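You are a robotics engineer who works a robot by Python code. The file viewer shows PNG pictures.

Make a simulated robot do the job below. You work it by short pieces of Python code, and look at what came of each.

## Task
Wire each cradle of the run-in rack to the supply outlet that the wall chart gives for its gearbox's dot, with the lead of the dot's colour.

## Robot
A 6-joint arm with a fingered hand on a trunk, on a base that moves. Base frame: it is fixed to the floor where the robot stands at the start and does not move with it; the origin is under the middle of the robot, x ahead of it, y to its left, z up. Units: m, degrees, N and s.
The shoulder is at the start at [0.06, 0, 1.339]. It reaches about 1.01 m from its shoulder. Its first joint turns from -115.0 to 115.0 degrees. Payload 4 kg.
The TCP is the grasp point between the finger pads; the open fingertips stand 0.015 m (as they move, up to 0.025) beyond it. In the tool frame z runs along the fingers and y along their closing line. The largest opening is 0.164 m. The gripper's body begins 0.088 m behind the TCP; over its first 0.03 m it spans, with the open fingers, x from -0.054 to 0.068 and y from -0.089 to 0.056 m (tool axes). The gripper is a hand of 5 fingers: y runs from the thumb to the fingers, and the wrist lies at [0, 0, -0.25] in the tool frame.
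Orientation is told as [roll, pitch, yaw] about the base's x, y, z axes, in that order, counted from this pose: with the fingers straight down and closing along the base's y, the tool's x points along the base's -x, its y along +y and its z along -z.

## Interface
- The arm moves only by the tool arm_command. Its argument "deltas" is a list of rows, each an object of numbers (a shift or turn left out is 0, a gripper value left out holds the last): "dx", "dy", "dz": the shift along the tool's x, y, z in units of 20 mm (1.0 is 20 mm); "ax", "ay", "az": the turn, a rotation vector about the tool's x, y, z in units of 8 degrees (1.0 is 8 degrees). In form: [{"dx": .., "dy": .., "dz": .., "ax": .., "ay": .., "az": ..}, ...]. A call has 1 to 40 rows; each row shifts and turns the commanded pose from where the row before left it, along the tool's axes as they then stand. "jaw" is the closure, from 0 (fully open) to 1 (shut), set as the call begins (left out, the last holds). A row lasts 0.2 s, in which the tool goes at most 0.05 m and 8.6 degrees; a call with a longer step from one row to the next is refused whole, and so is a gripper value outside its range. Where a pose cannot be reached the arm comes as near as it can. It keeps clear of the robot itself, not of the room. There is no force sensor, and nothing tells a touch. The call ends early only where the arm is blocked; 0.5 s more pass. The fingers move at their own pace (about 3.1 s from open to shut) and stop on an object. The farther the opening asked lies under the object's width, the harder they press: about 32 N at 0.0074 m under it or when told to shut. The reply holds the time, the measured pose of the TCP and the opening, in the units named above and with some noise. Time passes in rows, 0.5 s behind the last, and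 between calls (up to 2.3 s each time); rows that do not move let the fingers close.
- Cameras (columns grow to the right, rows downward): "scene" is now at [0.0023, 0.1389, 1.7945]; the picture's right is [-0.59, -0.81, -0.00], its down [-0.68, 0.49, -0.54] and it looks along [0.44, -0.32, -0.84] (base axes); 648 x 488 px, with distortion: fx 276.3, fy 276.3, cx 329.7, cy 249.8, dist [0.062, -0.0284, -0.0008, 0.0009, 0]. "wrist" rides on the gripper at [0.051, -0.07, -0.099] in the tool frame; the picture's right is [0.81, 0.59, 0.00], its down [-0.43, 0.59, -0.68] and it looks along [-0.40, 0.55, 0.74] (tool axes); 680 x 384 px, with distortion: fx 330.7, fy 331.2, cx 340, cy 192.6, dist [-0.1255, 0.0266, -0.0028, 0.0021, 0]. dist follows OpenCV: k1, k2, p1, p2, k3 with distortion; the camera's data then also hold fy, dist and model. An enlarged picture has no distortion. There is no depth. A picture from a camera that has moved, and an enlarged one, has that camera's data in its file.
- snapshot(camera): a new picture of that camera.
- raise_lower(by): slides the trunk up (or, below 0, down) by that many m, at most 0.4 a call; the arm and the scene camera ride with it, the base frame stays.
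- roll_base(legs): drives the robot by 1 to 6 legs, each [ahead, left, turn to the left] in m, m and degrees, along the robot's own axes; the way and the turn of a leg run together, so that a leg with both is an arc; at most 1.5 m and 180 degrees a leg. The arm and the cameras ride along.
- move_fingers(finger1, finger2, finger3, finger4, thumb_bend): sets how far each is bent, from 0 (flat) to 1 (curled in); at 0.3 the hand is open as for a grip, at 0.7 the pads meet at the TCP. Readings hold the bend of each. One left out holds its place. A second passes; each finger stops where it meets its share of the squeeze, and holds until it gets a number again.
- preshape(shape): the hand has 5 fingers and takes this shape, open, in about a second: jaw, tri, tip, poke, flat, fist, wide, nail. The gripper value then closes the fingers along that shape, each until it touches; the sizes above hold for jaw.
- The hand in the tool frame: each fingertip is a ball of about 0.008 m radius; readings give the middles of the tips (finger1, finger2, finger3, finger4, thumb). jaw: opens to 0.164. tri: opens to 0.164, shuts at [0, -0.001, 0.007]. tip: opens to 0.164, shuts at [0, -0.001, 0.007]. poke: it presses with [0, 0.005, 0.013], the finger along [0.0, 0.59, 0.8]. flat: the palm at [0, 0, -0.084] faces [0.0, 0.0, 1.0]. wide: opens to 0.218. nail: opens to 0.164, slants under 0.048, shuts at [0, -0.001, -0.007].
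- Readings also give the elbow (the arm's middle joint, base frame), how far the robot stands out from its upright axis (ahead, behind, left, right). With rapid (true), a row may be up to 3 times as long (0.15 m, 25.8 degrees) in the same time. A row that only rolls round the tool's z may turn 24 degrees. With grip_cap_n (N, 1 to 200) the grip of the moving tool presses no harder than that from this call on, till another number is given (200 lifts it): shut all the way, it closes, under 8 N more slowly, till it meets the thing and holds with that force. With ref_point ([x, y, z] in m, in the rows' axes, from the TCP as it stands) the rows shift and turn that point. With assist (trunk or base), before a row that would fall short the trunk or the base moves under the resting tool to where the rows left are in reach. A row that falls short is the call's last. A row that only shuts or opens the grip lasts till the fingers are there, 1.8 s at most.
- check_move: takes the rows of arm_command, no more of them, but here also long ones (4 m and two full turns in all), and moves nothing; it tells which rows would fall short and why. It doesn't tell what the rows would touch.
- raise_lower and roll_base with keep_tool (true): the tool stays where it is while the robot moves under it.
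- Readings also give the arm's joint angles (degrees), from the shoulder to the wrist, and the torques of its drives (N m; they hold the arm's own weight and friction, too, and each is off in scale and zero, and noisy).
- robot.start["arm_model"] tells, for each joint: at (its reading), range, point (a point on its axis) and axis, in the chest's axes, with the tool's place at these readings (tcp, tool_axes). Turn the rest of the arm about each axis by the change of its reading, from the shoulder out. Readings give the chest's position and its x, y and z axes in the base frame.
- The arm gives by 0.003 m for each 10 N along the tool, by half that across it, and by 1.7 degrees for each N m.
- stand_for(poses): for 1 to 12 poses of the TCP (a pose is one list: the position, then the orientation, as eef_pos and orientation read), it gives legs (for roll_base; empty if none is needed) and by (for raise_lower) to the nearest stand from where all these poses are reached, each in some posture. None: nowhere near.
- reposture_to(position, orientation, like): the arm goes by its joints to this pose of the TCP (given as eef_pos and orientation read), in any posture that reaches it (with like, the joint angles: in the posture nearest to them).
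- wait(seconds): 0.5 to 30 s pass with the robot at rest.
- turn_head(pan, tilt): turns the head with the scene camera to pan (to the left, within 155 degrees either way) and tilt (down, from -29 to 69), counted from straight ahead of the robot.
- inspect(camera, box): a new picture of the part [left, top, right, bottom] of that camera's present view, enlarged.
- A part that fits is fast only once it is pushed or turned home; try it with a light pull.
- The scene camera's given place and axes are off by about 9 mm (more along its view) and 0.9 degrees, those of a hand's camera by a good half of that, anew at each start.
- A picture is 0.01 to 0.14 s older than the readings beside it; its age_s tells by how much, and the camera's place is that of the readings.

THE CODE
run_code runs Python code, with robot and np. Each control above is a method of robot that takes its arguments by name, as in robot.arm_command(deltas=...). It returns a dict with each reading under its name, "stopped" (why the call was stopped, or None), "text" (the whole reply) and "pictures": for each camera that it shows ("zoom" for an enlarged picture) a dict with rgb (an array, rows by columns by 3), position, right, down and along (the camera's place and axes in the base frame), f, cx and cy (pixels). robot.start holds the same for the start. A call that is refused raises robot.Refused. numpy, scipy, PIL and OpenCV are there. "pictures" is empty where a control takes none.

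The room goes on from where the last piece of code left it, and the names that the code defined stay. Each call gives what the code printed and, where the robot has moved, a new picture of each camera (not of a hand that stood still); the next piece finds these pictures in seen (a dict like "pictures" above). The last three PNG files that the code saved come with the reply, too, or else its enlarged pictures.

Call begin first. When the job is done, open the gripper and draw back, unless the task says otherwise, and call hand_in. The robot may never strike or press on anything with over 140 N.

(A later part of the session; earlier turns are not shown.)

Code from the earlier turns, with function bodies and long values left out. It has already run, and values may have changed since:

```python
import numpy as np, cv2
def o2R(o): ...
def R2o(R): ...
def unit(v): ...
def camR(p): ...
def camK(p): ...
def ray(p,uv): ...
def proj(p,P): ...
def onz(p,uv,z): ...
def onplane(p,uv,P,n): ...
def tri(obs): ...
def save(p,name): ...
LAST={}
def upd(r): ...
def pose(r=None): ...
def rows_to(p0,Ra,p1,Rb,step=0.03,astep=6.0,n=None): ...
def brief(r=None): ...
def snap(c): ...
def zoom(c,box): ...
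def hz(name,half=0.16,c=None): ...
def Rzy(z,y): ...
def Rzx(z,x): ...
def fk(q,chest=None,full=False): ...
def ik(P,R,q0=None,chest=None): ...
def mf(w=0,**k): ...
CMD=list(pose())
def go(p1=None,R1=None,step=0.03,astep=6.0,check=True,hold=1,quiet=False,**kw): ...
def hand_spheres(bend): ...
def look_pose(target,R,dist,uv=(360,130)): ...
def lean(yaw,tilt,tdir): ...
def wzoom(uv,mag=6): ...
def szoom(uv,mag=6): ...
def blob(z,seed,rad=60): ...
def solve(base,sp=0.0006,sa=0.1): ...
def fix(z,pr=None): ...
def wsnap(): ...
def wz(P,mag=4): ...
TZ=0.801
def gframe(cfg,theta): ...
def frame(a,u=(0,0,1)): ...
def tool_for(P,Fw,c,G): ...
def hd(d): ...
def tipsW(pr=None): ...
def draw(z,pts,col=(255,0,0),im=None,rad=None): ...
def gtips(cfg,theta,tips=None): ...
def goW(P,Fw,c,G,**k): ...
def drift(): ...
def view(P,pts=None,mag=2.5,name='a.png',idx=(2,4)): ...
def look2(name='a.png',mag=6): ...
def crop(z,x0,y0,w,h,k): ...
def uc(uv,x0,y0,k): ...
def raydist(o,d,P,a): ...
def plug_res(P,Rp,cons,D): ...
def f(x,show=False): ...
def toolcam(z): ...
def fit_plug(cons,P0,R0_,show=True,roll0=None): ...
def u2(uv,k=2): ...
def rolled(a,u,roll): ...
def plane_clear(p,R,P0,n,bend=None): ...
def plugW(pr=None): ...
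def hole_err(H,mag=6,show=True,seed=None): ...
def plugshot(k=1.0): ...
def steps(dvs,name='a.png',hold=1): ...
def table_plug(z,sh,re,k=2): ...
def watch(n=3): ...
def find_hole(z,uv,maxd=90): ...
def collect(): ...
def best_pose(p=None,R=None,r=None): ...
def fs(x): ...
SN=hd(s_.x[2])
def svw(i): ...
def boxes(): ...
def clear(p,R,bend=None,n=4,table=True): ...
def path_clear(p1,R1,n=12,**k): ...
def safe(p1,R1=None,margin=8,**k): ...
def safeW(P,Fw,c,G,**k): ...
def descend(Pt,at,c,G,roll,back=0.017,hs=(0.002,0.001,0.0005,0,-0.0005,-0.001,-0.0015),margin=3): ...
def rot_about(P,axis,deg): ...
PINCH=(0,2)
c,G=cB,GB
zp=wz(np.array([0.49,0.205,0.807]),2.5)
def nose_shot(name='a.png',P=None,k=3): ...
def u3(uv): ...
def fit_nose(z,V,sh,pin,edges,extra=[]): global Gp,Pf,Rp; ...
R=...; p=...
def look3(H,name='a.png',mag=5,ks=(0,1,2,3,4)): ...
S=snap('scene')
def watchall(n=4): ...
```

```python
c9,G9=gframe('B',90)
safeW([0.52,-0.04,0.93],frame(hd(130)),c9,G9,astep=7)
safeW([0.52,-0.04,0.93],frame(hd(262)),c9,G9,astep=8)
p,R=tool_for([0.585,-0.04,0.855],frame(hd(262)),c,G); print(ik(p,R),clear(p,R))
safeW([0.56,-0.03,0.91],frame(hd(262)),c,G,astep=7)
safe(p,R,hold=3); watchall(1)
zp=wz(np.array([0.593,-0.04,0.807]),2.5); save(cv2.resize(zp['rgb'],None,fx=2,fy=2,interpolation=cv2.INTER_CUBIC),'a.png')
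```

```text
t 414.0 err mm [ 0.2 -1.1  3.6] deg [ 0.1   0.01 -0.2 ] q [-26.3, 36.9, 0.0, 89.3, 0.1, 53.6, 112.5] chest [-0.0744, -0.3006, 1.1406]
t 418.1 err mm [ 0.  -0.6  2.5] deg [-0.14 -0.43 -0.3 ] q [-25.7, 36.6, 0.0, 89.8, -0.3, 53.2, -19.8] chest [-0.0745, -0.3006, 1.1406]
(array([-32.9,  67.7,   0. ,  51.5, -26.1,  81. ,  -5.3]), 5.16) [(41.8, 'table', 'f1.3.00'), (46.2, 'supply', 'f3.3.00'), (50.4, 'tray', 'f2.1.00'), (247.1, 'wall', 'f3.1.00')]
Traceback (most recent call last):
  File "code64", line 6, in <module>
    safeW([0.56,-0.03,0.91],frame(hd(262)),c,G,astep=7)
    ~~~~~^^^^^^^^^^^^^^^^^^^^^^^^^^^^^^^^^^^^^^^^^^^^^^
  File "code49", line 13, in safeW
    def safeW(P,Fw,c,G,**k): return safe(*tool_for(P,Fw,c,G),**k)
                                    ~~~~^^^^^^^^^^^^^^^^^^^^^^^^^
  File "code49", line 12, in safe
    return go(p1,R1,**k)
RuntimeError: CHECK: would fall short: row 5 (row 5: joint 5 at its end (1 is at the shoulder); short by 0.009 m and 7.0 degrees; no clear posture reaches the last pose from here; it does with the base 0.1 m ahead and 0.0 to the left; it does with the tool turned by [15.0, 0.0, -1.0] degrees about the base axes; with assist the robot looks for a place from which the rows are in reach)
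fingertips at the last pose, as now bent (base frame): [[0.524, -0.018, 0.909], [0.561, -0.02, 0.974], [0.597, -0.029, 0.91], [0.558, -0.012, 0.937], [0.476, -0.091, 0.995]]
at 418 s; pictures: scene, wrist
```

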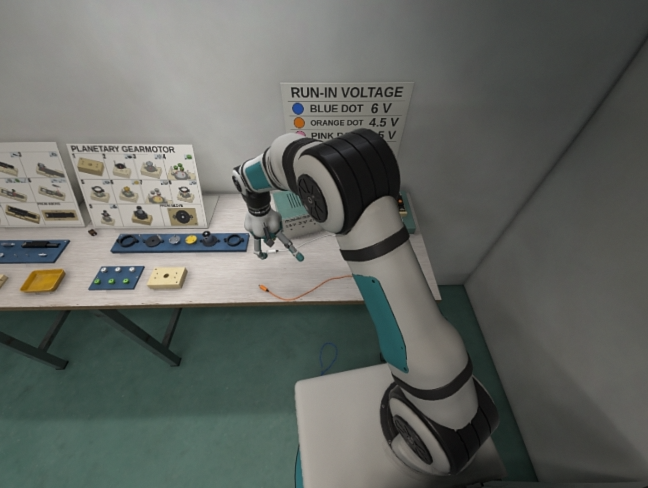

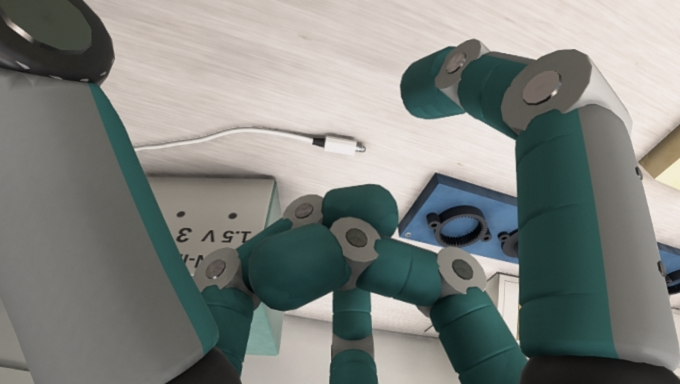

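```python
c,G=gframe('B',70)
p,R=tool_for([0.585,-0.035,0.855],frame(hd(262)),c,G); print(ik(p,R),clear(p,R))
safe(p,R,hold=3); watchall(1)
zp=wz(np.array([0.593,-0.04,0.807]),2.5); save(cv2.resize(zp['rgb'],None,fx=2,fy=2,interpolation=cv2.INTER_CUBIC),'a.png')
```

```text
(array([-29.6,  63.1,   0. ,  56.4, -16.3,  73.4,  -9.9]), 0.0) [(43.5, 'table', 'f1.3.00'), (44.5, 'supply', 'f4.1.00'), (60.5, 'tray', 'f3.2.00'), (247.7, 'wall', 'f3.1.00')]
t 420.0 err mm [0.5 0.2 3.1] deg [-0.2  -0.23 -0.48] q [-29.7, 62.5, 0.0, 56.9, -16.5, 73.6, -9.3] chest [-0.0729, -0.2999, 1.141]
    [0.55, 1.0, 0.55, 0.85, 0.07] [[0.0368, -0.011, 0.0061], [-0.013, -0.0163, -0.0487], [-0.0229, 0.0304, 0.006], [0.0064, 0.0012, -0.0225], [0.0005, -0.1261, -0.0177]]
at 420 s; pictures: scene, wrist, a.png
```

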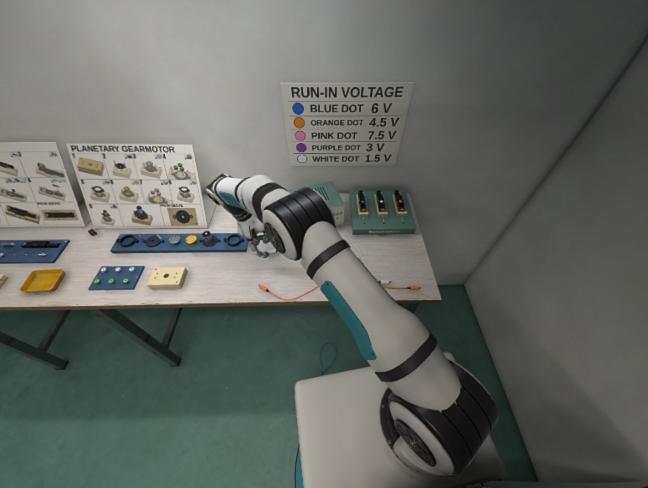

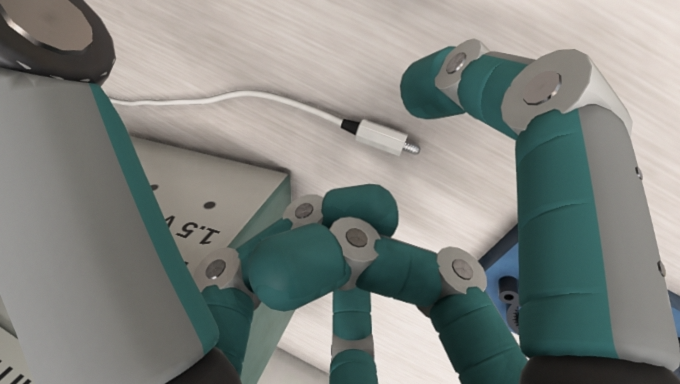

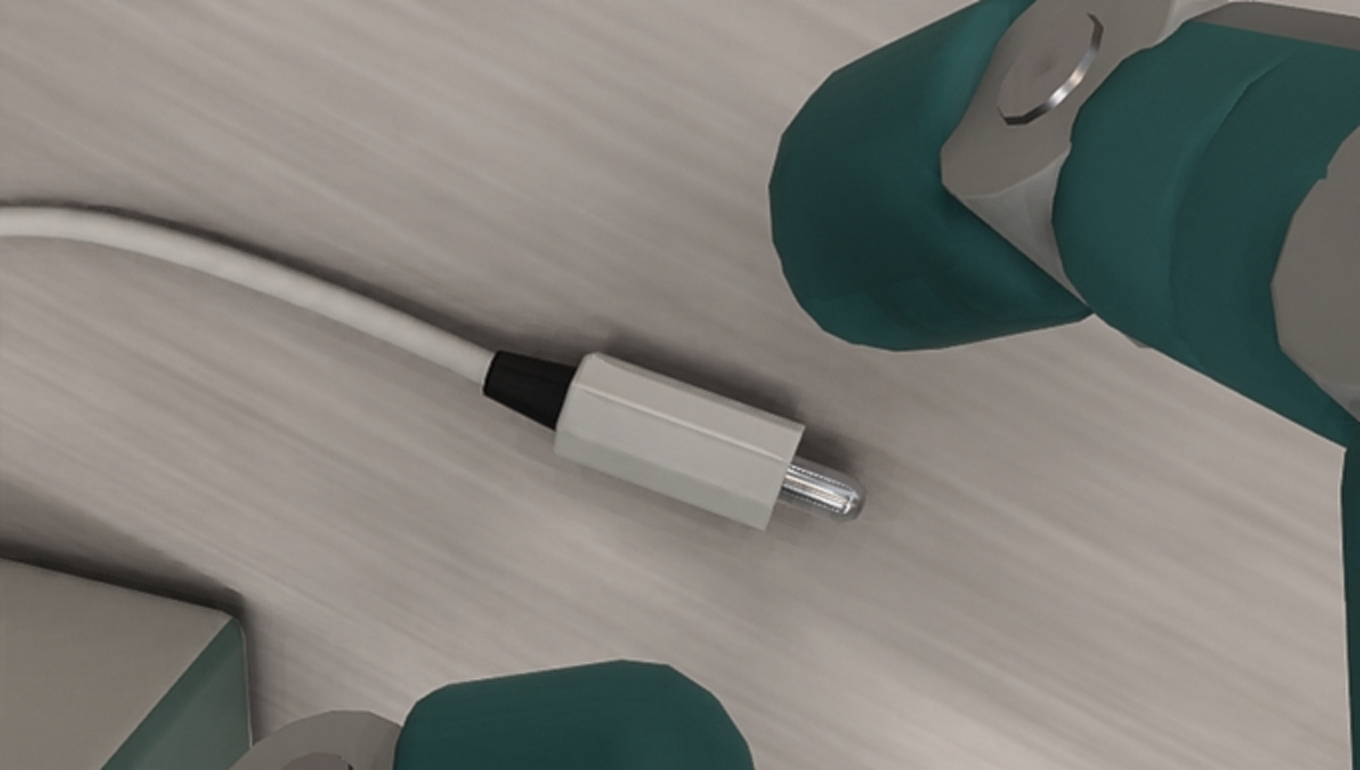

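```python
Pt,at=table_plug(zp,(851,499),(491,372))
mf(1.5,f1=0.64,f3=0.64)
grip=descend(Pt-at*0.013,-at,c,G,0,back=0.0)
go(CMD[0]+[0,0,0.0008],hold=1,quiet=True); watch(1)
mf(0,f1=0.72,f3=0.72); watch(4)
BOX=[300,95,450,180]
def film(): return zoom('wrist',BOX)
fr=[film()]
go(CMD[0]+[0,0,0.01],step=0.003,hold=2)
for i in range(5):
    upd(robot.wait(seconds=2)); fr.append(film()); print(LAST['bend'],[LAST['fingertips'][i] for i in PINCH])
def sheet(fr,name='a.png',n=3):
    ims=[(f['rgb'] if isinstance(f,dict) else f)[:384] for f in fr]; ims=[cv2.resize(i,(600,339)) for i in ims]
    while len(ims)%n: ims.append(np.zeros_like(ims[0]))
    save(np.vstack([np.hstack(ims[i:i+n]) for i in range(0,len(ims),n)]),name)
sheet(fr)
```

```text
front [ 0.597  -0.0245  0.8074] heading 89.3 len 43.89105645906362 (43.7)
{'f1': 0.64, 'f3': 0.64} -> [0.64, 1.0, 0.64, 0.85, 0.07] [[0.0196, -0.0058, 0.0071], [-0.013, -0.0163, -0.0487], [-0.0124, 0.0171, 0.0067], [0.0064, 0.0012, -0.0225], [0.0, -0.125, -0.0179]] 0.1082
[(29.2, 'tray', 'f2.0.75'), (35.3, 'supply', 'f4.1.00'), (235.9, 'rack', 'th.3.00'), (250.7, 'wall', 'f3.1.00')]
t 425.0 err mm [1.  0.  1.4] deg [-0.03 -0.23 -0.19] q [-29.5, 66.1, 0.0, 55.5, -18.5, 69.6, -15.3] chest [-0.0729, -0.2999, 1.141]
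0.002 [ 1.8 -1.4  2.8] [[0.0196, -0.0058, 0.0071], [-0.0124, 0.0171, 0.0067]] [0.8101 0.8106] -28.72 -12.56
0.001 [ 0.1 -1.7  4. ] [[0.0196, -0.0058, 0.0071], [-0.0124, 0.0171, 0.0067]] [0.8091 0.8096] -28.84 -12.22
0.0005 [-0.  -1.5  4.3] [[0.0196, -0.0058, 0.0071], [-0.0124, 0.0171, 0.0067]] [0.8086 0.8091] -27.47 -12.1
0 [ 0.4 -0.3  3.4] [[0.0196, -0.0058, 0.0071], [-0.0124, 0.0171, 0.0067]] [0.8081 0.8086] -28.48 -12.98
-0.0005 [ 0.3 -0.2  3.6] [[0.0196, -0.0058, 0.0071], [-0.0124, 0.0171, 0.0067]] [0.8076 0.8081] -28.98 -12.37
-0.001 [ 0.2 -0.2  4.1] [[0.0196, -0.0058, 0.0071], [-0.0124, 0.0171, 0.0067]] [0.8071 0.8076] -28.4 -12.44
-0.0015 [ 0.4 -0.5  3.5] [[0.0194, -0.0061, 0.0066], [-0.0119, 0.0161, 0.0076]] [0.8072 0.8064] -28.08 -11.83
touch
    [0.64, 1.0, 0.64, 0.85, 0.1] [[0.0196, -0.0054, 0.0069], [-0.0119, 0.0161, 0.0076]] [-0.6  0.4  1.8] -28.83 -11.78
{'f1': 0.72, 'f3': 0.72} -> [0.67, 1.0, 0.67, 0.85, 0.03] [[0.0114, -0.0039, 0.0072], [-0.013, -0.0163, -0.0487], [-0.0079, 0.0106, 0.0077], [0.0064, 0.0012, -0.0225], [0.0001, -0.1264, -0.0194]] 0.1102
    [0.67, 1.0, 0.67, 0.85, 0.08] [[0.0114, -0.0039, 0.0072], [-0.0079, 0.0106, 0.0077]] [-0.5  0.5  2.1] -27.94 -11.28
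    [0.67, 1.0, 0.67, 0.85, 0.09] [[0.0114, -0.0039, 0.0072], [-0.0079, 0.0106, 0.0077]] [-0.6  0.5  2.1] -27.74 -11.37
    [0.67, 1.0, 0.67, 0.85, 0.09] [[0.0114, -0.0039, 0.0072], [-0.0079, 0.0106, 0.0077]] [-0.6  0.5  2.1] -28.36 -11.83
    [0.67, 1.0, 0.67, 0.85, 0.09] [[0.0114, -0.0039, 0.0072], [-0.0079, 0.0106, 0.0077]] [-0.6  0.5  2.1] -27.86 -11.31
t 437.6 err mm [ 0.1 -0.8  3.3] deg [-0.03 -0.23 -0.19] q [-29.6, 66.3, 0.0, 55.5, -18.5, 69.4, -15.2] chest [-0.0729, -0.2999, 1.141]
[0.67, 1.0, 0.67, 0.85, 0.09] [[0.0114, -0.0039, 0.0072], [-0.0079, 0.0106, 0.0077]]
[0.67, 1.0, 0.67, 0.85, 0.09] [[0.0114, -0.0039, 0.0072], [-0.0079, 0.0106, 0.0077]]
[0.67, 1.0, 0.67, 0.85, 0.1] [[0.0114, -0.0039, 0.0072], [-0.0079, 0.0106, 0.0077]]
[0.67, 1.0, 0.67, 0.85, 0.1] [[0.0114, -0.0039, 0.0072], [-0.0079, 0.0106, 0.0077]]
[0.67, 1.0, 0.67, 0.85, 0.1] [[0.0114, -0.0039, 0.0072], [-0.0079, 0.0106, 0.0077]]
at 448 s; pictures: scene, wrist, a.png
```

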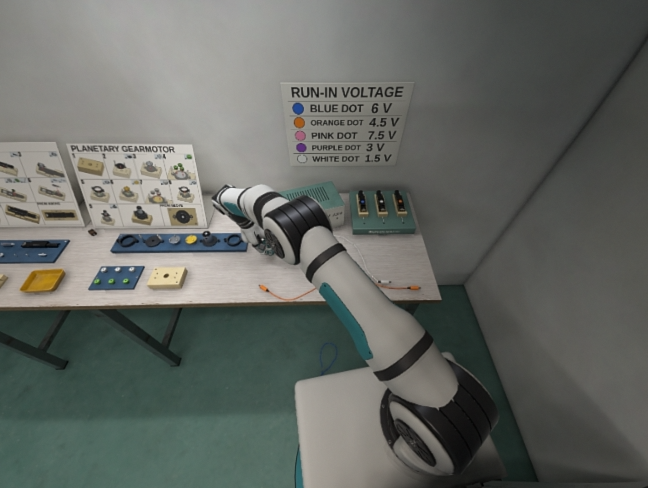

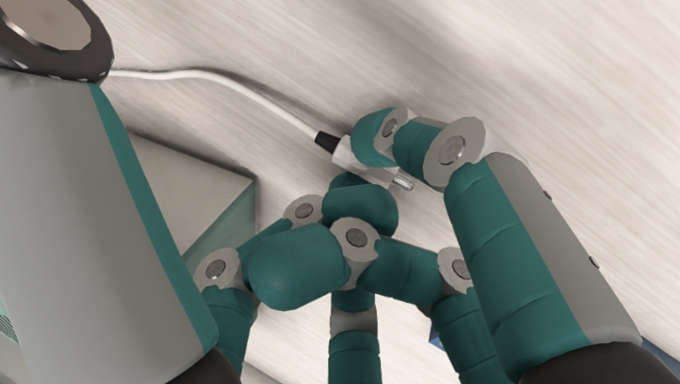

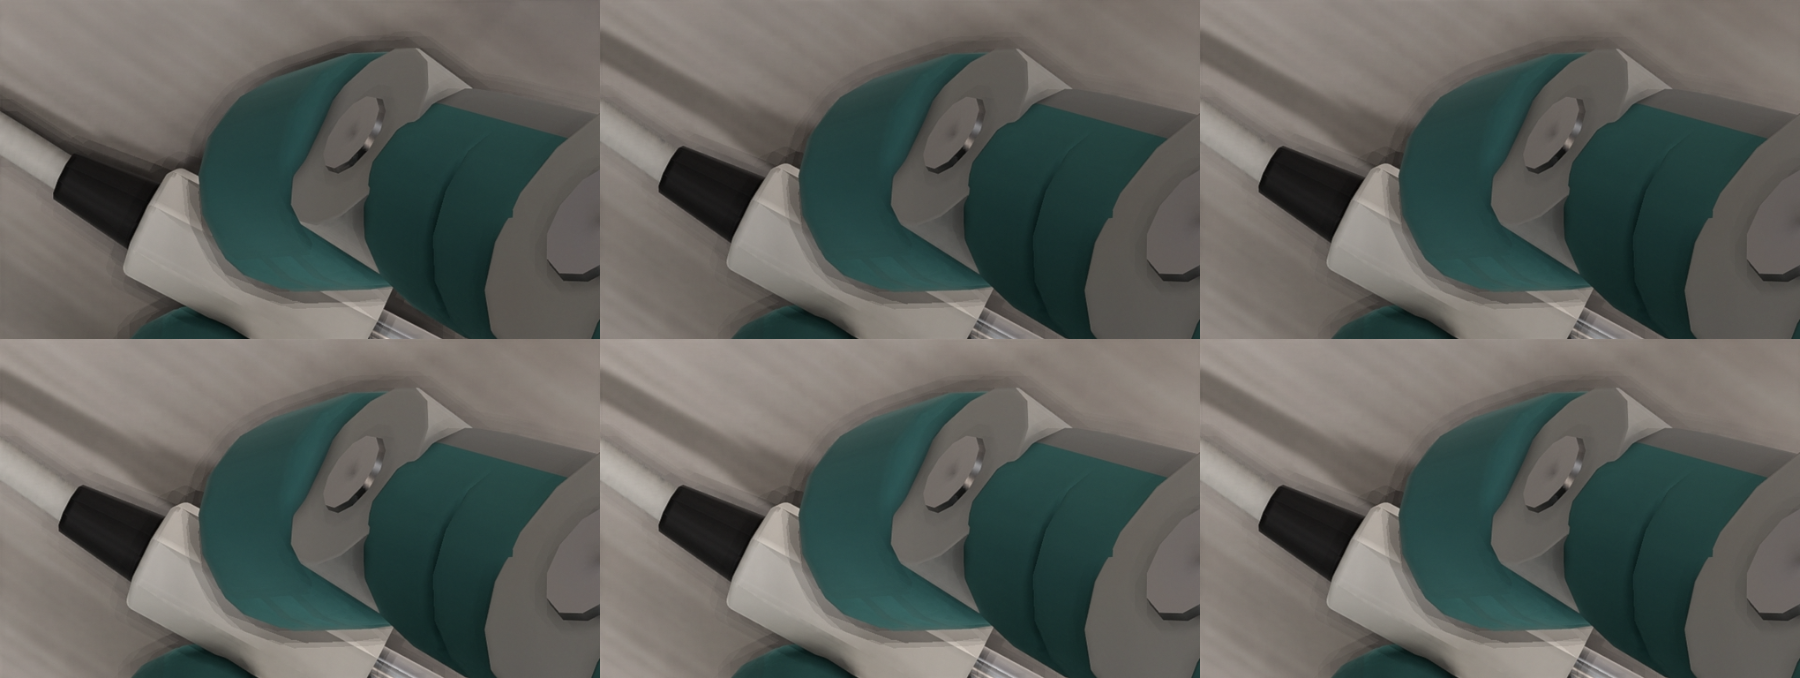

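```python
d=np.array([0.562,0.02,0])-grip*[1,1,0]
safe(CMD[0]+d+[0,0,0.005],step=0.008,margin=3); watch(1); f1_=film()
go(CMD[0]-[0,0,0.0145],step=0.003,hold=2); watch(1)
mf(0.5,f1=0.62,f3=0.62)
go(CMD[0]+[0,0,0.05],step=0.01)
mf(0,f1=0.55,f3=0.55,th=0.12)
safeW([0.53,0.0,0.92],frame(hd(255)),c9,G9,astep=7)
safeW([0.53,0.0,0.92],frame(hd(110)),c9,G9,astep=8)
c,G=gframe('B',55)
safeW([0.55,0.02,0.90],frame(hd(85)),c,G,astep=7)
safeW([0.562,0.015,0.855],frame(hd(85)),c,G,hold=3); watchall(2)
zp=wz(np.array([0.562,0.025,0.807]),2.5); save(cv2.resize(zp['rgb'],None,fx=2,fy=2,interpolation=cv2.INTER_CUBIC),'a.png')
```

```text
t 449.9 err mm [-1.1 -1.6  2. ] deg [-0.09 -0.31 -0.19] q [-35.0, 65.6, 0.0, 56.0, -17.3, 71.0, -10.6] chest [-0.0732, -0.2995, 1.141]
    [0.7, 1.0, 0.69, 0.85, 0.04] [[0.009, -0.0031, 0.0063], [-0.0054, 0.0083, 0.0071]] [-0.9 -1.9  1.8] -28.64 -12.46
t 451.8 err mm [-0.8 -2.   2.7] deg [-0.09 -0.31 -0.19] q [-35.0, 67.2, 0.0, 55.3, -17.3, 70.2, -10.3] chest [-0.073, -0.2996, 1.141]
    [0.7, 1.0, 0.69, 0.85, 0.05] [[0.009, -0.0031, 0.0063], [-0.0054, 0.0083, 0.0071]] [-0.8 -2.   2.8] -28.03 -11.91
{'f1': 0.62, 'f3': 0.62} -> [0.63, 1.0, 0.64, 0.85, 0.06] [[0.0207, -0.007, 0.0055], [-0.013, -0.0163, -0.0487], [-0.0131, 0.0174, 0.0064], [0.0064, 0.0012, -0.0225], [0.0002, -0.1263, -0.0187]] 0.1084
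t 455.9 err mm [-0.7 -1.2  2. ] deg [-0.03 -0.23 -0.19] q [-35.0, 62.4, 0.0, 56.8, -17.0, 73.3, -11.4] chest [-0.073, -0.2996, 1.141]
{'f1': 0.55, 'f3': 0.55, 'th': 0.12} -> [0.57, 1.0, 0.57, 0.85, 0.15] [[0.0323, -0.0111, 0.0064], [-0.013, -0.0163, -0.0487], [-0.0203, 0.028, 0.0072], [0.0064, 0.0012, -0.0225], [0.0001, -0.118, -0.0106]] 0.0986
t 458.6 err mm [ 0.6 -0.6  1.5] deg [ 0.13 -0.16 -0.2 ] q [-28.5, 41.3, 0.0, 83.4, -0.1, 54.9, -10.2] chest [-0.0731, -0.2999, 1.1409]
t 462.7 err mm [-0.6 -0.6  1.2] deg [-0.12 -0.07 -0.2 ] q [-29.2, 42.0, 0.0, 82.2, -0.1, 55.6, 135.4] chest [-0.0732, -0.3, 1.141]
t 464.5 err mm [-0.5 -1.9  2.8] deg [-0.05 -0.34 -0.3 ] q [-17.8, 41.8, 0.0, 93.4, 51.9, 41.8, 110.1] chest [-0.0739, -0.3004, 1.1388]
t 465.6 err mm [ 0.  -0.7  1.9] deg [-0.2  -0.23 -0.23] q [-17.0, 48.0, 0.0, 90.1, 54.1, 40.7, 106.1] chest [-0.0739, -0.3002, 1.1388]
    [0.55, 1.0, 0.55, 0.85, 0.19] [[0.0367, -0.0117, 0.0074], [-0.013, -0.0163, -0.0487], [-0.0221, 0.031, 0.0055], [0.0064, 0.0012, -0.0225], [-0.0002, -0.119, -0.0123]]
    [0.55, 1.0, 0.55, 0.85, 0.19] [[0.0367, -0.0117, 0.0074], [-0.013, -0.0163, -0.0487], [-0.0221, 0.031, 0.0055], [0.0064, 0.0012, -0.0225], [-0.0002, -0.119, -0.0123]]
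at 467 s; pictures: scene, wrist, a.png
```

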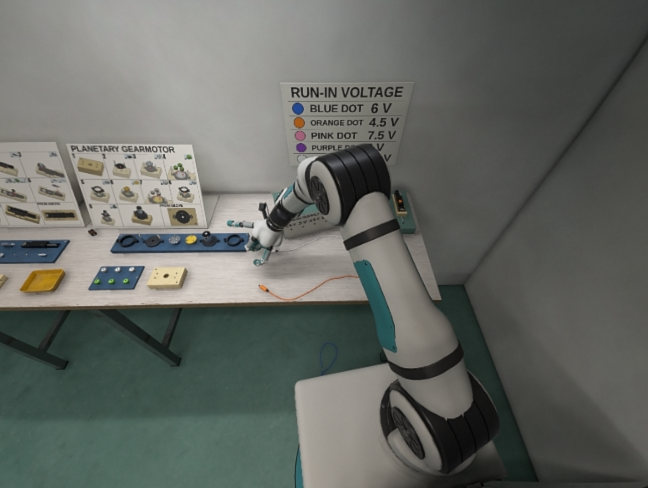

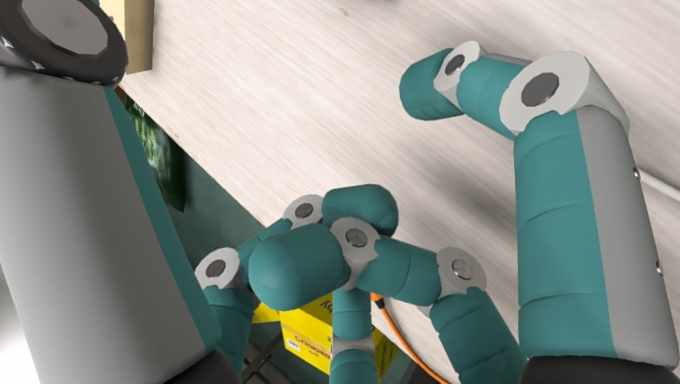

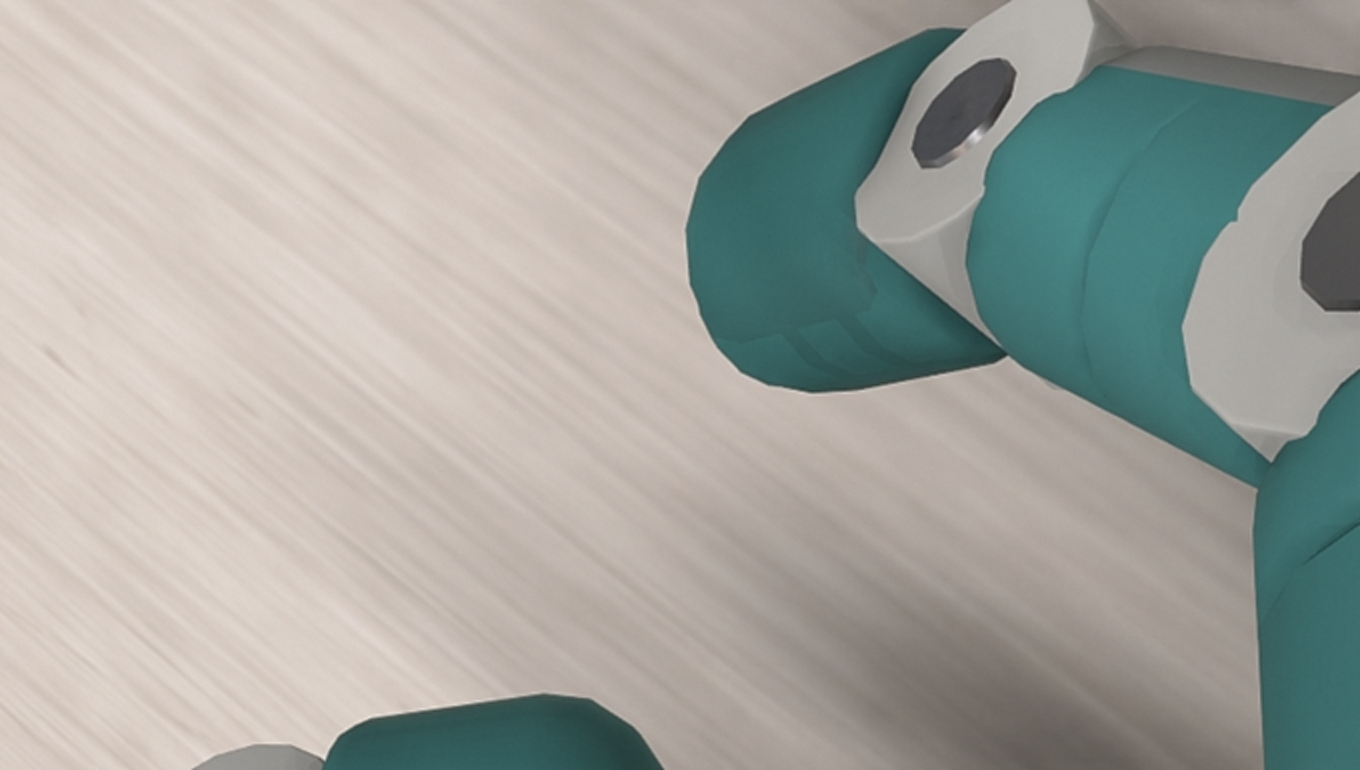

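```python
safeW([0.55,0.0,0.90],frame(hd(85)),c,G)
safeW([0.555,-0.04,0.90],frame(hd(85)),c,G,hold=2)
zp=wz(np.array([0.59,-0.04,0.807]),2); sheet([f1_,zp],n=2)
s1=zoom('scene',[240,215,420,315])
```

```text
t 467.6 err mm [ 0. -1.  1.] deg [-0.2  -0.23 -0.23] q [-15.9, 41.3, 0.0, 94.6, 51.8, 42.6, 108.1] chest [-0.0739, -0.3002, 1.1388]
t 468.5 err mm [-2.9 -0.8  3.5] deg [-0.12 -0.28 -0.36] q [-11.9, 40.3, 0.0, 96.2, 51.3, 44.4, 104.9] chest [-0.074, -0.3003, 1.1388]
at 468 s; pictures: scene, wrist, a.png
```

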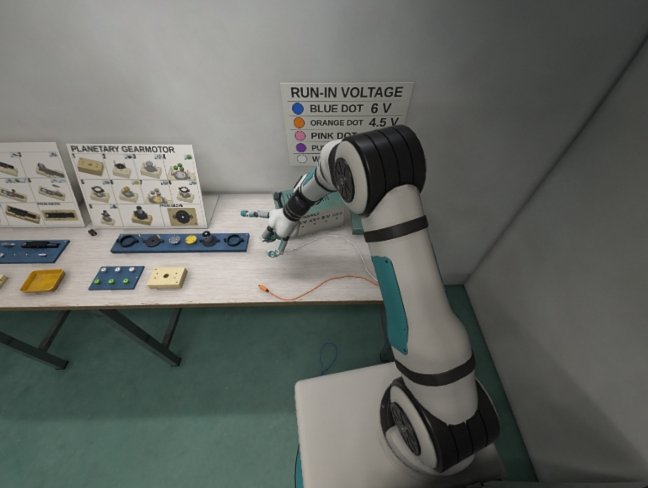

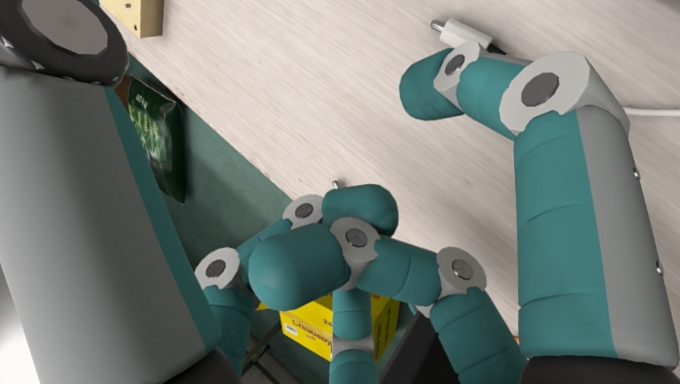

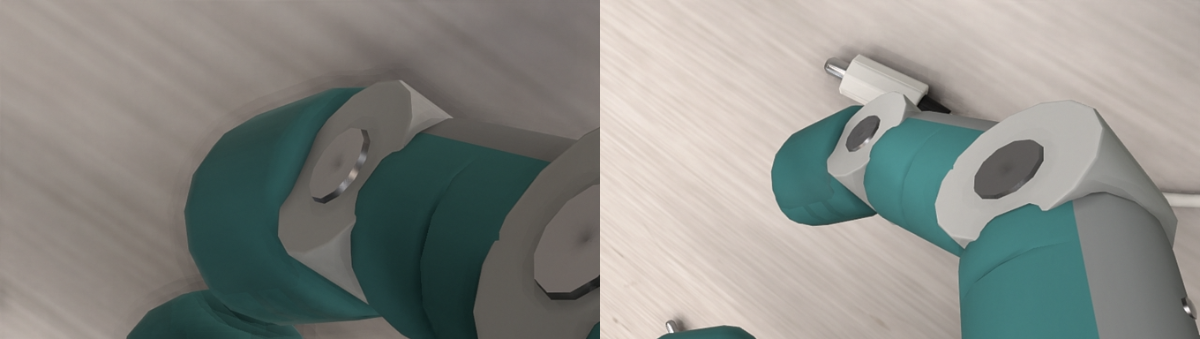

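```python
safeW([0.52,-0.03,0.94],frame(hd(85)),c9,G9,astep=7)
upd(robot.arm_command(deltas=[{}],grip_cap_n=32))
mf(1,f1=0.4,f3=0.4,f4=0.4,th=0.3); mf(1,f2=0.4)
upd(robot.preshape(shape='nail')); upd(robot.arm_command(deltas=[{}]*10,jaw=0.72)); print(LAST['bend'],LAST['fingertips'],LAST['opening'])
go([0.56,-0.035,0.93],o2R([0,0,-90]),astep=8)
go([0.575,-0.035,0.86],o2R([0,0,-90]),hold=3); print(clear(*CMD))
zp=wz(np.array([0.59,-0.035,0.807]),2.5); save(cv2.resize(zp['rgb'],None,fx=2,fy=2,interpolation=cv2.INTER_CUBIC),'a.png')
```

```text
t 470.1 err mm [-1.6 -0.4  2.4] deg [-0.2  -0.23 -0.2 ] q [-27.2, 37.0, 0.0, 87.4, -0.2, 55.2, 158.5] chest [-0.0742, -0.3, 1.1388]
{'f1': 0.4, 'f3': 0.4, 'f4': 0.4, 'th': 0.3} -> [0.4, 1.0, 0.4, 0.4, 0.31] [[0.0654, -0.0213, 0.0065], [-0.0117, -0.0175, -0.0464], [-0.0404, 0.0557, 0.0068], [-0.065, -0.0208, 0.0072], [0.0, -0.093, 0.0062]] 0.0819
{'f2': 0.4} -> [0.4, 0.46, 0.4, 0.4, 0.31] [[0.0654, -0.0213, 0.0065], [0.0336, 0.0468, 0.0094], [-0.0404, 0.0557, 0.0068], [-0.0664, -0.021, 0.0064], [-0.0001, -0.0924, 0.0057]] 0.0815
[0.0, 0.64, 0.63, 0.0, 0.52] [[0.1129, -0.037, -0.0108], [0.0176, 0.0251, -0.0066], [-0.018, 0.0246, -0.0065], [-0.1136, -0.0369, -0.0107], [0.0005, -0.0308, -0.0069]] 0.0469
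t 484.5 err mm [-0.3 -2.1  1.9] deg [-0.3 -0.2  0. ] q [-24.8, 43.2, 0.0, 79.6, -0.3, 56.9, 25.1] chest [-0.0739, -0.2999, 1.1388]
t 485.7 err mm [ 1.6 -3.6  3.2] deg [-0.2 -0.3 -0.4] q [-24.1, 51.4, 0.0, 76.1, -0.3, 52.2, 24.6] chest [-0.0739, -0.2999, 1.1388]
[(24.9, 'supply', 'f3.1.00'), (44.0, 'table', 'f2.3.00'), (56.5, 'tray', 'f2.2.25'), (210.8, 'rack', 'f4.3.00')]
at 486 s; pictures: scene, wrist, a.png
```

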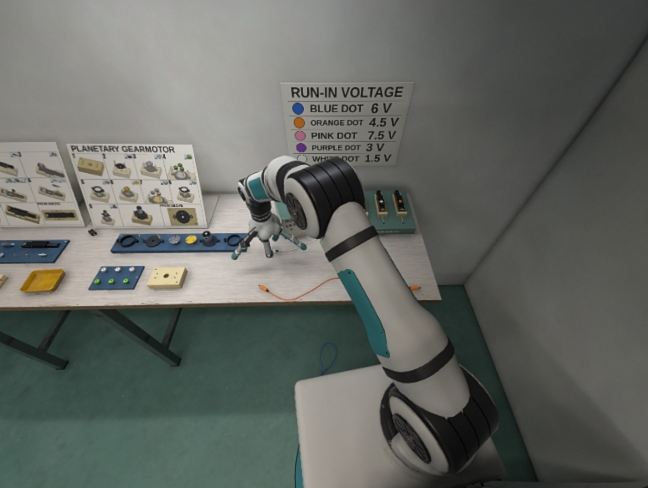

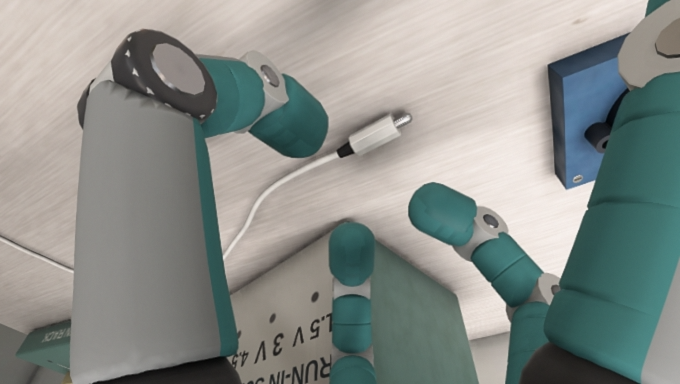

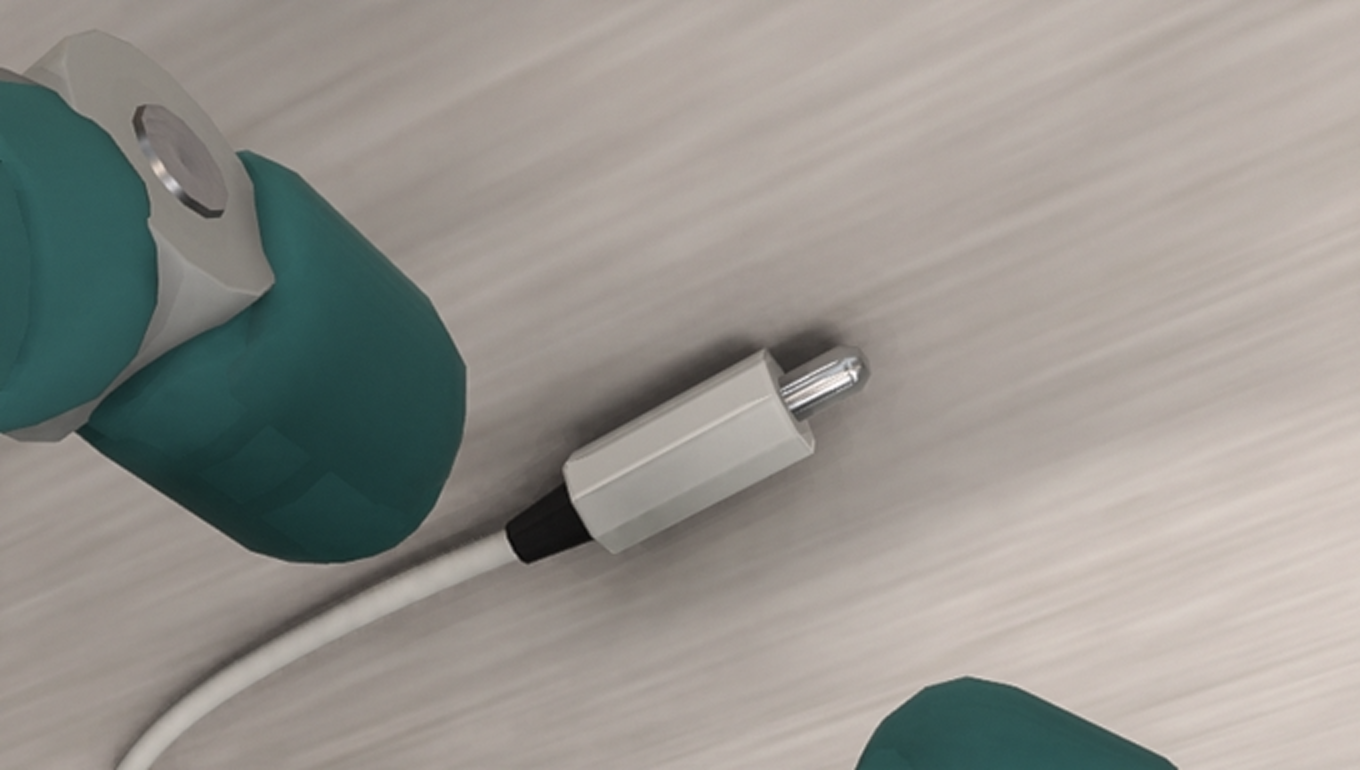

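```python
Pt,at=table_plug(zp,(856,369),(516,544))
def nail_down(Pc,at,zs=TZ,hs=(0.004,0.003,0.002,0.0015,0.001,0.0005,0,-0.0005,-0.001,-0.0015,-0.002),sgn=1):
    R=Rzx([0,0,-1],at*sgn); off=best_pose()[0]-CMD[0]; off[2]=0
    base=np.array([Pc[0],Pc[1],zs])-R@np.array([0,-0.0015,0])-off
    go(base+[0,0,0.02],R,step=0.01,hold=0); upd(robot.arm_command(deltas=[{}]*5,jaw=0.85))
    go(base+[0,0,0.006],R,step=0.004,hold=3,quiet=True)
    t0=[LAST['fingertips'][i] for i in (1,2,4)]; print(t0,LAST['opening'])
    for h in hs:
        go(base+[0,0,h],R,step=0.002,hold=1,quiet=True,check=False); t=[LAST['fingertips'][i] for i in (1,2,4)]
        print(h,((pose()[0]-CMD[0])*1000).round(1),t,LAST['joint torques'][1],LAST['joint torques'][3])
        if t!=t0: print('touch'); break
nail_down(Pt-at*0.013,at)
BOX=[270,115,440,225]; fr=[film()]
r=upd(robot.arm_command(deltas=[{}]*8,jaw=1,grip_cap_n=5)); print(r['bend'],r['fingertips'],r['opening']); fr.append(film())
go(CMD[0]+[0,0,0.012],step=0.004,hold=2); print(LAST['bend'],LAST['fingertips'],LAST['opening']); fr.append(film())
sheet(fr)
```

```text
front [ 0.5979 -0.024   0.8074] heading 86.6 len 44.283789598051825 (43.7)
t 487.1 err mm [-1.   0.2  2.2] deg [-0.23 -0.49  0.34] q [-23.4, 58.4, 0.0, 69.2, -0.4, 51.8, 26.9] chest [-0.0739, -0.2999, 1.1397]
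[[0.0115, 0.0153, -0.0078], [-0.0125, 0.0152, -0.007], [0.0, -0.0196, -0.0081]] 0.0247
0.004 [ 1.1 -2.2  4.1] [[0.0115, 0.0153, -0.0078], [-0.0125, 0.0152, -0.007], [0.0, -0.0196, -0.0081]] -27.1 -11.4
0.003 [ 0.9 -3.   2.4] [[0.0115, 0.0153, -0.0078], [-0.0125, 0.0152, -0.007], [0.0, -0.0196, -0.0081]] -27.14 -12.02
0.002 [-1.3 -2.3  4. ] [[0.0115, 0.0153, -0.0078], [-0.0125, 0.0152, -0.007], [0.0, -0.0196, -0.0081]] -27.31 -12.35
0.0015 [-1.4 -2.2  4.3] [[0.0115, 0.0153, -0.0078], [-0.0125, 0.0152, -0.007], [0.0, -0.0196, -0.0081]] -27.97 -11.7
0.001 [-2.  -2.   3.5] [[0.0115, 0.0153, -0.0078], [-0.0125, 0.0152, -0.007], [0.0, -0.0196, -0.0081]] -26.88 -11.48
0.0005 [ 0.2 -0.9  4.2] [[0.0115, 0.0153, -0.0078], [-0.0125, 0.0152, -0.007], [0.0, -0.0196, -0.0081]] -27.07 -11.77
0 [-0.  -0.9  4.3] [[0.0115, 0.0153, -0.0078], [-0.0125, 0.0152, -0.007], [0.0, -0.0196, -0.0081]] -27.09 -12.33
-0.0005 [-0.  -0.9  4.8] [[0.0115, 0.0153, -0.0078], [-0.0125, 0.0152, -0.007], [0.0, -0.0196, -0.0081]] -27.36 -11.69
-0.001 [ 0.2 -1.9  4.8] [[0.0115, 0.0153, -0.0078], [-0.0125, 0.0152, -0.007], [0.0, -0.0196, -0.0081]] -27.33 -11.91
-0.0015 [-0.1 -2.1  4.9] [[0.0115, 0.0153, -0.0078], [-0.0125, 0.0152, -0.007], [0.0, -0.0196, -0.0081]] -26.78 -12.01
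-0.002 [-0.3 -2.1  4.9] [[0.0115, 0.0153, -0.0078], [-0.0125, 0.0152, -0.007], [0.0, -0.0196, -0.0081]] -26.87 -11.63
[0.18, 0.73, 0.73, 0.17, 0.61] [[0.0999, -0.0316, -0.0012], [0.0079, 0.0114, -0.0067], [-0.007, 0.0105, -0.0077], [-0.0992, -0.0329, -0.0017], [0.0001, -0.0136, -0.0081]] 0.0105
t 500.5 err mm [ 0.7 -2.3  2.5] deg [-0.02 -0.3   0.14] q [-23.3, 59.5, 0.0, 68.7, -0.1, 51.2, 26.7] chest [-0.0737, -0.2987, 1.1393]
[0.23, 0.73, 0.73, 0.23, 0.61] [[0.0935, -0.0307, 0.0022], [0.0079, 0.0112, -0.0082], [-0.0083, 0.0109, -0.0069], [-0.0937, -0.0298, 0.0032], [0.0001, -0.0136, -0.0081]] 0.0111
at 501 s; pictures: scene, wrist, a.png
```

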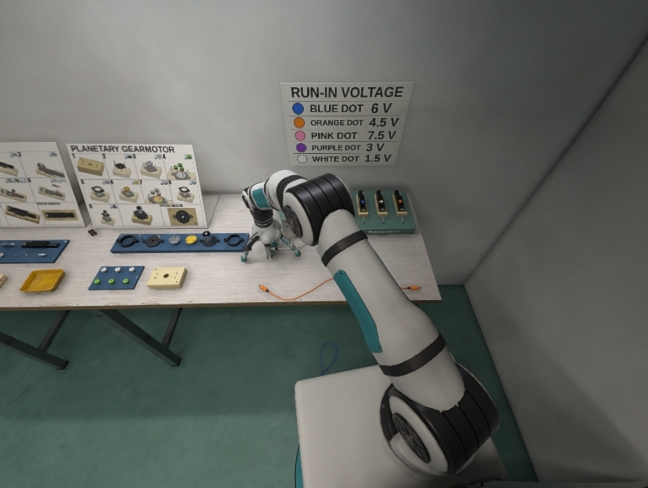

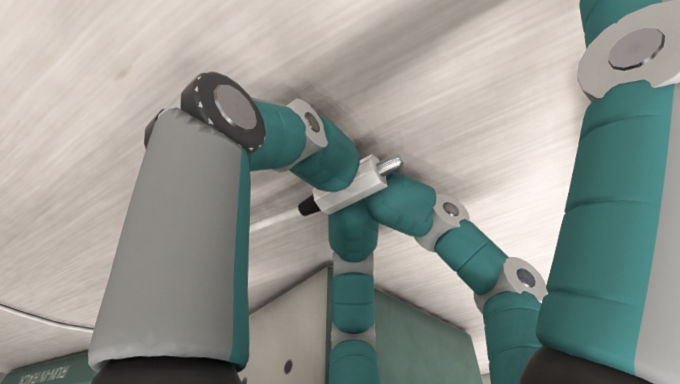

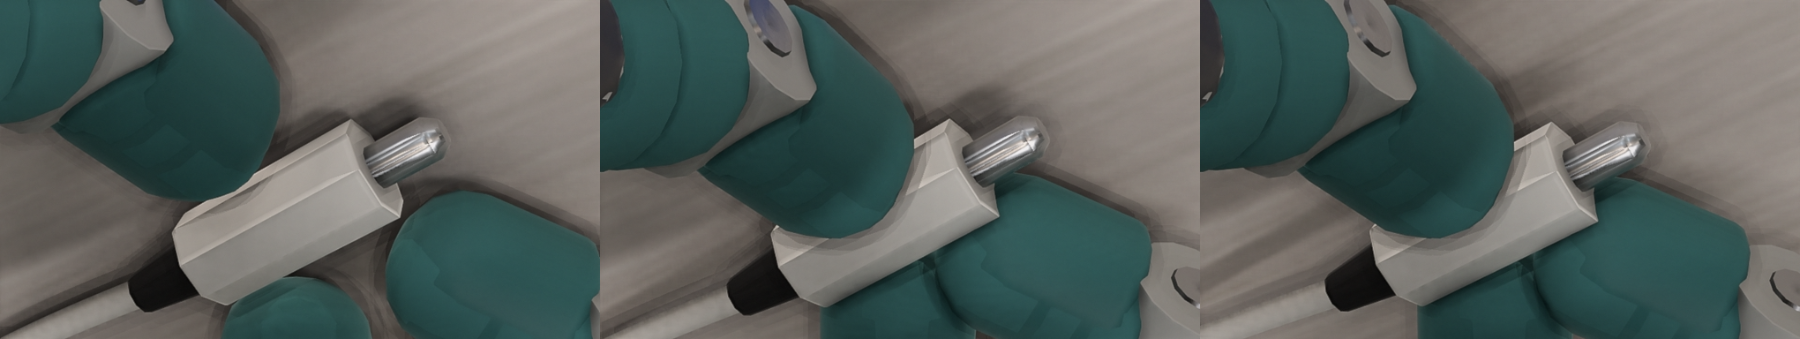

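```python
go(CMD[0]+[0,0,0.01],step=0.004,hold=1,quiet=True)
fr=[film()]
for d in ([-0.017,0.025,0],[-0.017,0.03,0],[0,0.03,0],[-0.03,-0.03,0],[0.03,0,0.0]):
    go(CMD[0]+d,step=0.008,quiet=True); print(LAST['bend'],LAST['fingertips'],LAST['opening']); fr.append(film())
sheet(fr)
ZH=nose_shot('b.png',P=np.array([0.013,-0.001,-0.005]))
```

```text
[0.23, 0.73, 0.73, 0.23, 0.61] [[0.0935, -0.0307, 0.0022], [0.0079, 0.0112, -0.0082], [-0.0083, 0.0109, -0.0069], [-0.0937, -0.0298, 0.0032], [0.0001, -0.0136, -0.0081]] 0.0111
[0.23, 0.73, 0.73, 0.23, 0.61] [[0.0935, -0.0307, 0.0022], [0.0079, 0.0112, -0.0082], [-0.0083, 0.0109, -0.0069], [-0.0937, -0.0298, 0.0032], [0.0001, -0.0136, -0.0081]] 0.0111
[0.23, 0.73, 0.73, 0.23, 0.61] [[0.0935, -0.0307, 0.0022], [0.0081, 0.0108, -0.0065], [-0.0083, 0.0109, -0.0069], [-0.0937, -0.0298, 0.0032], [0.0001, -0.0136, -0.0081]] 0.011
[0.23, 0.73, 0.73, 0.23, 0.61] [[0.0935, -0.0307, 0.0022], [0.0081, 0.0108, -0.0065], [-0.0083, 0.0109, -0.0069], [-0.0937, -0.0298, 0.0032], [-0.0002, -0.0129, -0.0073]] 0.011
[0.23, 0.73, 0.73, 0.23, 0.61] [[0.0935, -0.0307, 0.0022], [0.0078, 0.0115, -0.0071], [-0.0083, 0.0109, -0.0069], [-0.0937, -0.0298, 0.0032], [-0.0002, -0.0129, -0.0073]] 0.011
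at 508 s; pictures: scene, wrist, a.png, b.png
```

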